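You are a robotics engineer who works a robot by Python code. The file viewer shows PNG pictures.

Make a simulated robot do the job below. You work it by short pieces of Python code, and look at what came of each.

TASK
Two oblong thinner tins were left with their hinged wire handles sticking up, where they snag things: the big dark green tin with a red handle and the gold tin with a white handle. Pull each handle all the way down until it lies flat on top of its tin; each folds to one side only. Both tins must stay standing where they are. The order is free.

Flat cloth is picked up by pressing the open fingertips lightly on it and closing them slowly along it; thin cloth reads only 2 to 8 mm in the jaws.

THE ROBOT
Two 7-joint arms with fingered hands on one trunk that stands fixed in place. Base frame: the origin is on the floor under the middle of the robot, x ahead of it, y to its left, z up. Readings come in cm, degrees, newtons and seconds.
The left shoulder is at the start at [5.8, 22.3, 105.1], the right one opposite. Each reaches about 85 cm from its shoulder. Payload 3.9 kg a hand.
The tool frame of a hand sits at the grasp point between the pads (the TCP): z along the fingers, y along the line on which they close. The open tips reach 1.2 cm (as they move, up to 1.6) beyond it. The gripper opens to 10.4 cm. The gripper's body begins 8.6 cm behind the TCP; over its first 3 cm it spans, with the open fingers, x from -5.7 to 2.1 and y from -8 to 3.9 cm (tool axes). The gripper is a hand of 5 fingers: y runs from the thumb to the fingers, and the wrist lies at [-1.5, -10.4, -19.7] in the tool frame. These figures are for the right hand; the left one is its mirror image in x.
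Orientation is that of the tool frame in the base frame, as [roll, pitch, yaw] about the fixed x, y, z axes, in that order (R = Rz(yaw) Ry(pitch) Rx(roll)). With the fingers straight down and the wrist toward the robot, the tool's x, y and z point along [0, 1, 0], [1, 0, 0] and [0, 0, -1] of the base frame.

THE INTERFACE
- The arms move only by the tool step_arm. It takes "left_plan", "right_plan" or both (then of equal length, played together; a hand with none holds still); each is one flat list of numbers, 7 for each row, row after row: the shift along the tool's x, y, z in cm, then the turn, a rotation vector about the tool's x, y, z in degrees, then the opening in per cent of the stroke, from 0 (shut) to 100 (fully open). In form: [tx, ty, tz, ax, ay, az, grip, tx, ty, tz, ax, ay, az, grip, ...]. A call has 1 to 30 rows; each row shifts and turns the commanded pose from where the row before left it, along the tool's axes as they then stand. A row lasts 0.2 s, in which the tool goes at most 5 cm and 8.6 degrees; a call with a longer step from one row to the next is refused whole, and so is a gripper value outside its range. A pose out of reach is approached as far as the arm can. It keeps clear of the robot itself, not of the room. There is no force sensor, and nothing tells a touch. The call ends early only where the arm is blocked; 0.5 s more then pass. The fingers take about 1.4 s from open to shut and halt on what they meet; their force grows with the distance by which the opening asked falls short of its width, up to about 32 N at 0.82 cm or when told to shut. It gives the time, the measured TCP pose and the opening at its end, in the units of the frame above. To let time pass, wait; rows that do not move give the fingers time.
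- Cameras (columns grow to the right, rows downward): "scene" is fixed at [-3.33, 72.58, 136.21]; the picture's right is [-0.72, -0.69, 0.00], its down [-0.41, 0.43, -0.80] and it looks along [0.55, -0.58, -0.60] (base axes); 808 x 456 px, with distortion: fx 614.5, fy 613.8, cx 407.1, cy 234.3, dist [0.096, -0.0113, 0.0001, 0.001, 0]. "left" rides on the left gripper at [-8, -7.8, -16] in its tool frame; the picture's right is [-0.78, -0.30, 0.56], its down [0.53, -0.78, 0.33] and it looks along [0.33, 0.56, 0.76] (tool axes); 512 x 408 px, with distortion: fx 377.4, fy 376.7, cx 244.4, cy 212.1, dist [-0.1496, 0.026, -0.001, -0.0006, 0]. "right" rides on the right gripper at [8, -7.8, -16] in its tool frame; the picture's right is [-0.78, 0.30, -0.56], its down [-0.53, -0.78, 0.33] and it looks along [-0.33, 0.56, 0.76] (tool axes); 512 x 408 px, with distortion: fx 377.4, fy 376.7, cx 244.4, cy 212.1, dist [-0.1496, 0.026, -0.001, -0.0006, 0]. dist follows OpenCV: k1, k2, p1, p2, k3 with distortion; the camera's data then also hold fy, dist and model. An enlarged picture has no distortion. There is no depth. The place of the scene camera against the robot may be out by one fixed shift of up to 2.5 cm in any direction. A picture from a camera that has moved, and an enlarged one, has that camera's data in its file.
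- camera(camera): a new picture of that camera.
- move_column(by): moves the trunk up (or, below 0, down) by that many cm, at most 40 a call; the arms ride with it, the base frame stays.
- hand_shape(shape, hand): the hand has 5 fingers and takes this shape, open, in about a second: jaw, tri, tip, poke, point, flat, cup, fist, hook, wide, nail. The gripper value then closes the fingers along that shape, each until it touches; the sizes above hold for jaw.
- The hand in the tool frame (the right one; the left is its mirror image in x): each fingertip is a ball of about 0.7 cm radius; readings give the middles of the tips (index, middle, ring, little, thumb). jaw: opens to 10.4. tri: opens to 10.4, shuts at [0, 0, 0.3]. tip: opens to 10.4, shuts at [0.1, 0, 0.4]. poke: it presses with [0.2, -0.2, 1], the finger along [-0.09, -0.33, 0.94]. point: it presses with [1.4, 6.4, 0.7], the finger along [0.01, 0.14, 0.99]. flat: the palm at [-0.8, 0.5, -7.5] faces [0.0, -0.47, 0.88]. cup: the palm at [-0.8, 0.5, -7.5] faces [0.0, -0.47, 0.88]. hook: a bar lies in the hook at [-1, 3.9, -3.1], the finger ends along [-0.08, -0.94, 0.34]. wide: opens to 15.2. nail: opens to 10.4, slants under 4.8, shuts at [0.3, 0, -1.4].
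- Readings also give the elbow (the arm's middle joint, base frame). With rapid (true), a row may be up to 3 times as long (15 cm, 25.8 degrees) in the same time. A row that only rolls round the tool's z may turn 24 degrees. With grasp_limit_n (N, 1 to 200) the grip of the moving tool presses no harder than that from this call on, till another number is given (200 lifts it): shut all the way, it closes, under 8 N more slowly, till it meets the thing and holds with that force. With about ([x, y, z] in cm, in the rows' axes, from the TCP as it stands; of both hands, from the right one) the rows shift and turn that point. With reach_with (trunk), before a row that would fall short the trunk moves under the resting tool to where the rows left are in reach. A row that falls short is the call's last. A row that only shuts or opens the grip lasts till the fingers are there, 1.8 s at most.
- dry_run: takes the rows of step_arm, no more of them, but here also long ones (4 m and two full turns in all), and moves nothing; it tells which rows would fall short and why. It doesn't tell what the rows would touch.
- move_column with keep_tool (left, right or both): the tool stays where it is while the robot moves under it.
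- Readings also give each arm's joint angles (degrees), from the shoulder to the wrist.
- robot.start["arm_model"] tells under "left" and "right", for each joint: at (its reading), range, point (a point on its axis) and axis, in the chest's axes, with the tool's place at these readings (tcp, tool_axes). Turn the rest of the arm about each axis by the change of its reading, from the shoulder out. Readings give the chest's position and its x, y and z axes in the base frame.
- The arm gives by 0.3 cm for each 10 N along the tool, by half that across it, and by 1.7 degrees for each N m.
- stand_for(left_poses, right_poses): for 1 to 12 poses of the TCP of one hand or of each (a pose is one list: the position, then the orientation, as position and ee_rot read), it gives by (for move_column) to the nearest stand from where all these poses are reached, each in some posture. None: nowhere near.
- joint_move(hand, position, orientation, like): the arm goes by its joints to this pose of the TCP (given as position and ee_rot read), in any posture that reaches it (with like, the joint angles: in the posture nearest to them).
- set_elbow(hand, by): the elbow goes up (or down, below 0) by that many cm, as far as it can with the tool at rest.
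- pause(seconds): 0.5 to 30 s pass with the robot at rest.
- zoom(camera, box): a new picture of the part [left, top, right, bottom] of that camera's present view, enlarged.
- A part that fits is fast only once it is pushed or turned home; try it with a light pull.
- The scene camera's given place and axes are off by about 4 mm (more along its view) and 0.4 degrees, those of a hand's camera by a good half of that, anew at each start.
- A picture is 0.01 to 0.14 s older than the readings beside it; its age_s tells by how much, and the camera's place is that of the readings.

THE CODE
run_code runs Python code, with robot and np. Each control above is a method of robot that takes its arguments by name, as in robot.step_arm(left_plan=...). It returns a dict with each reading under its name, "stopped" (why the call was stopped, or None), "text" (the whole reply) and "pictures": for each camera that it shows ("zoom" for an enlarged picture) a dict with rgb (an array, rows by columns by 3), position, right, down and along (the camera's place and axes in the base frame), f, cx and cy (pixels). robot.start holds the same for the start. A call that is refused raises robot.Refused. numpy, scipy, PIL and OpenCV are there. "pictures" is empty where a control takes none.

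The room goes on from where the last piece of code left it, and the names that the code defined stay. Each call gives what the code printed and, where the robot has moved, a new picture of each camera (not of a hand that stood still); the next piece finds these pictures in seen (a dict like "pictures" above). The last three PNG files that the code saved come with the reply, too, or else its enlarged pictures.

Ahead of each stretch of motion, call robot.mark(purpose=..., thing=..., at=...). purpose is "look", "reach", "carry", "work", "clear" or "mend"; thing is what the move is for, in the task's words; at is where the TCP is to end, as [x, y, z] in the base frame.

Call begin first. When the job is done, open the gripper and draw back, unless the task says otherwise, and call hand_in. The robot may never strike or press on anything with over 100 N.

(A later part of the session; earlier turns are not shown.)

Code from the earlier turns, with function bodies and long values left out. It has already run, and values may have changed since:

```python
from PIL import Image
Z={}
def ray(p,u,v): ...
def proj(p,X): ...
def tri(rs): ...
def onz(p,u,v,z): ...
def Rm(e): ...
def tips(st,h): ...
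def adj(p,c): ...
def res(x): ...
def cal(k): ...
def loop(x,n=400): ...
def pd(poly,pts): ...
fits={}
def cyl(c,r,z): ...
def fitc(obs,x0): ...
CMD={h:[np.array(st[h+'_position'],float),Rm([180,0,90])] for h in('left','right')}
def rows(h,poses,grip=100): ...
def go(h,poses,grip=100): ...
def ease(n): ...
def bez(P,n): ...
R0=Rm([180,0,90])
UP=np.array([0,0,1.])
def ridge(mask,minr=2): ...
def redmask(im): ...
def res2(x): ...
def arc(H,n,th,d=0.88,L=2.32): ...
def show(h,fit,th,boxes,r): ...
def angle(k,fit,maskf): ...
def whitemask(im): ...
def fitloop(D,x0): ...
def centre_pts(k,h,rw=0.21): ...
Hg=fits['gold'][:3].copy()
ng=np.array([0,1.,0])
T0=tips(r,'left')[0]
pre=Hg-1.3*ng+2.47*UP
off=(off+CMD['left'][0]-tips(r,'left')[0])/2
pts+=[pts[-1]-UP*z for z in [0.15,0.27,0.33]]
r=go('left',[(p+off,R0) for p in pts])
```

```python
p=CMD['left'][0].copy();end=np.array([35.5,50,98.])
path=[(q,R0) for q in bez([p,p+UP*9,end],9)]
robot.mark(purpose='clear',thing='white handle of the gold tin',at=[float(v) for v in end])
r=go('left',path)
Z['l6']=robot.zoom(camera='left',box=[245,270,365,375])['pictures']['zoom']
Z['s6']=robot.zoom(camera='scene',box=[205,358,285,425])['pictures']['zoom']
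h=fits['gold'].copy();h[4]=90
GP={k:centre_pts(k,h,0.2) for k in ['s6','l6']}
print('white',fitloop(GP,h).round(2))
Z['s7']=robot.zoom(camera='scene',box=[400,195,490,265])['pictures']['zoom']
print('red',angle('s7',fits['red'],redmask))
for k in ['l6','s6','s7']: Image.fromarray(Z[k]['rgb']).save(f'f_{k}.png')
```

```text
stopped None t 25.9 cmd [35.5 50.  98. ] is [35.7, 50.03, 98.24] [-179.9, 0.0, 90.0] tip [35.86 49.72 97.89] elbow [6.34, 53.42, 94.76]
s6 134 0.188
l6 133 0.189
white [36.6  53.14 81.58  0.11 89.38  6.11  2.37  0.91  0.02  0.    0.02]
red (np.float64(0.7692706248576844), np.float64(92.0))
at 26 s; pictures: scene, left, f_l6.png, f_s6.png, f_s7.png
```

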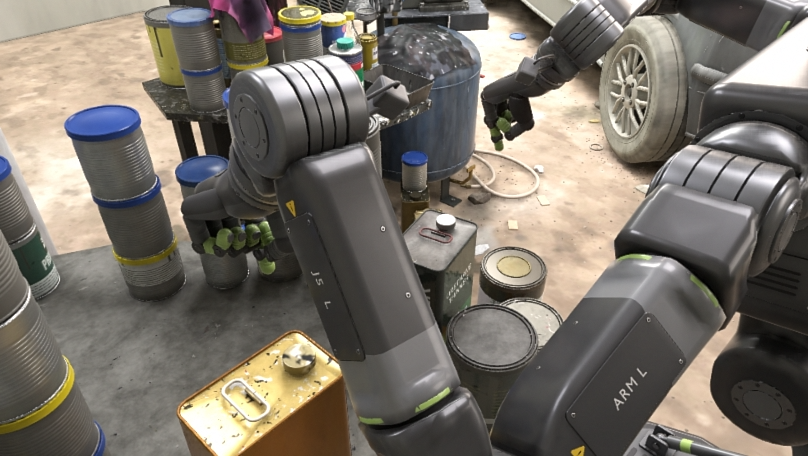

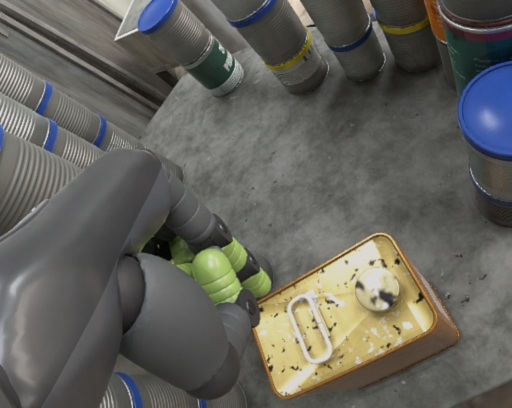

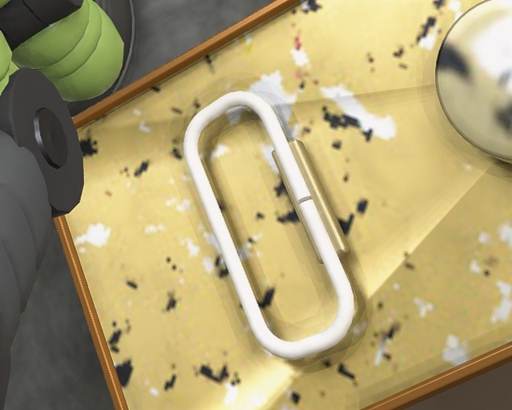

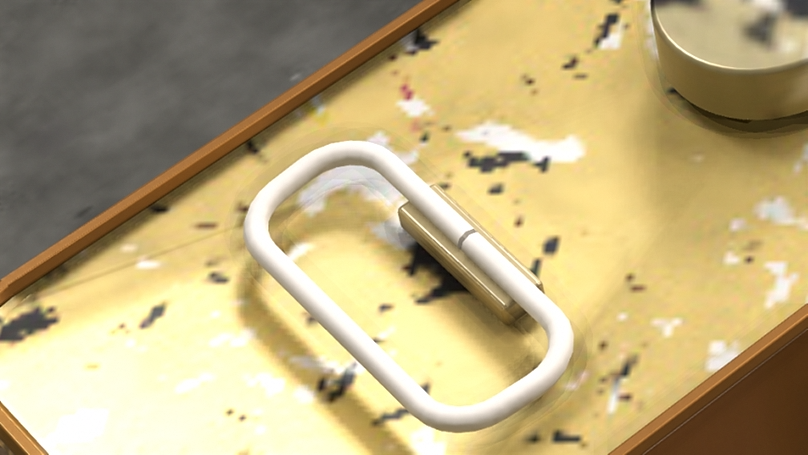

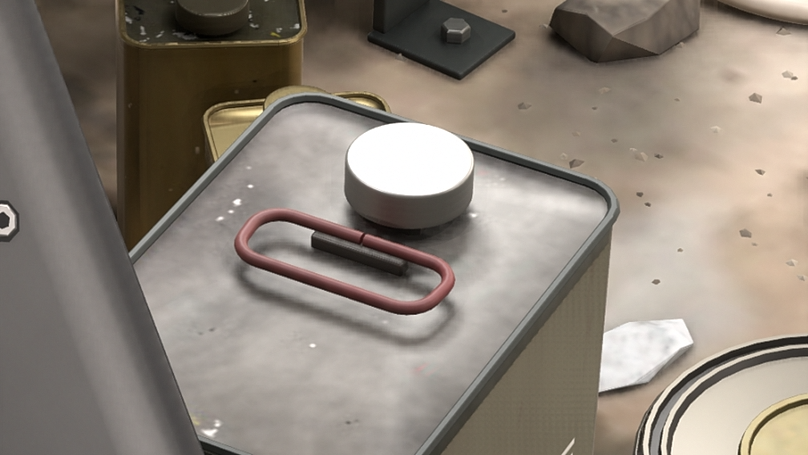

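```python
robot.mark(purpose='clear',thing='white handle of the gold tin',at=[float(v) for v in CMD['left'][0]])
r=robot.hand_shape(shape='jaw',hand='left')
robot.mark(purpose='clear',thing='red handle of the big dark green tin',at=[float(v) for v in CMD['right'][0]])
r=robot.hand_shape(shape='jaw',hand='right')
print(r['stopped'],r['left_gripper_width'],r['right_gripper_width'],r['left_position'],r['right_position'])
```

```text
None 10.17 9.5 [35.71, 50.05, 98.22] [43.93, -0.16, 88.11]
at 28 s; pictures: scene, right, left
```

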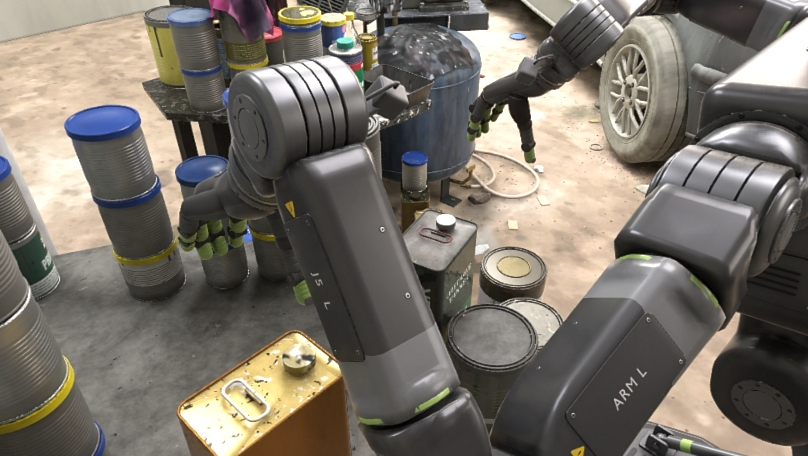

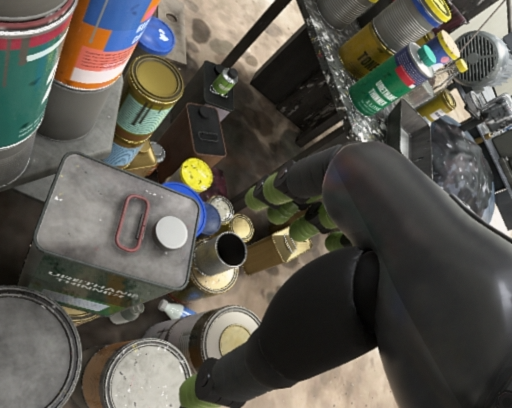

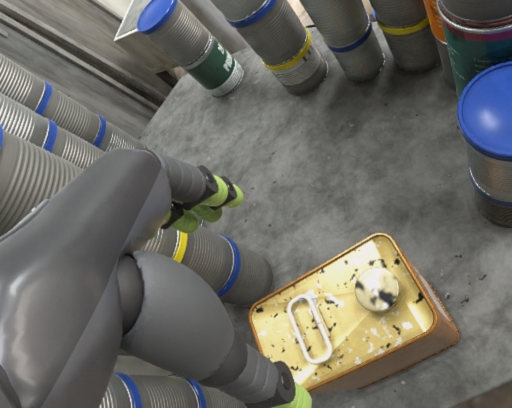

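Request:
hand_in()

```text
Handed in.
```

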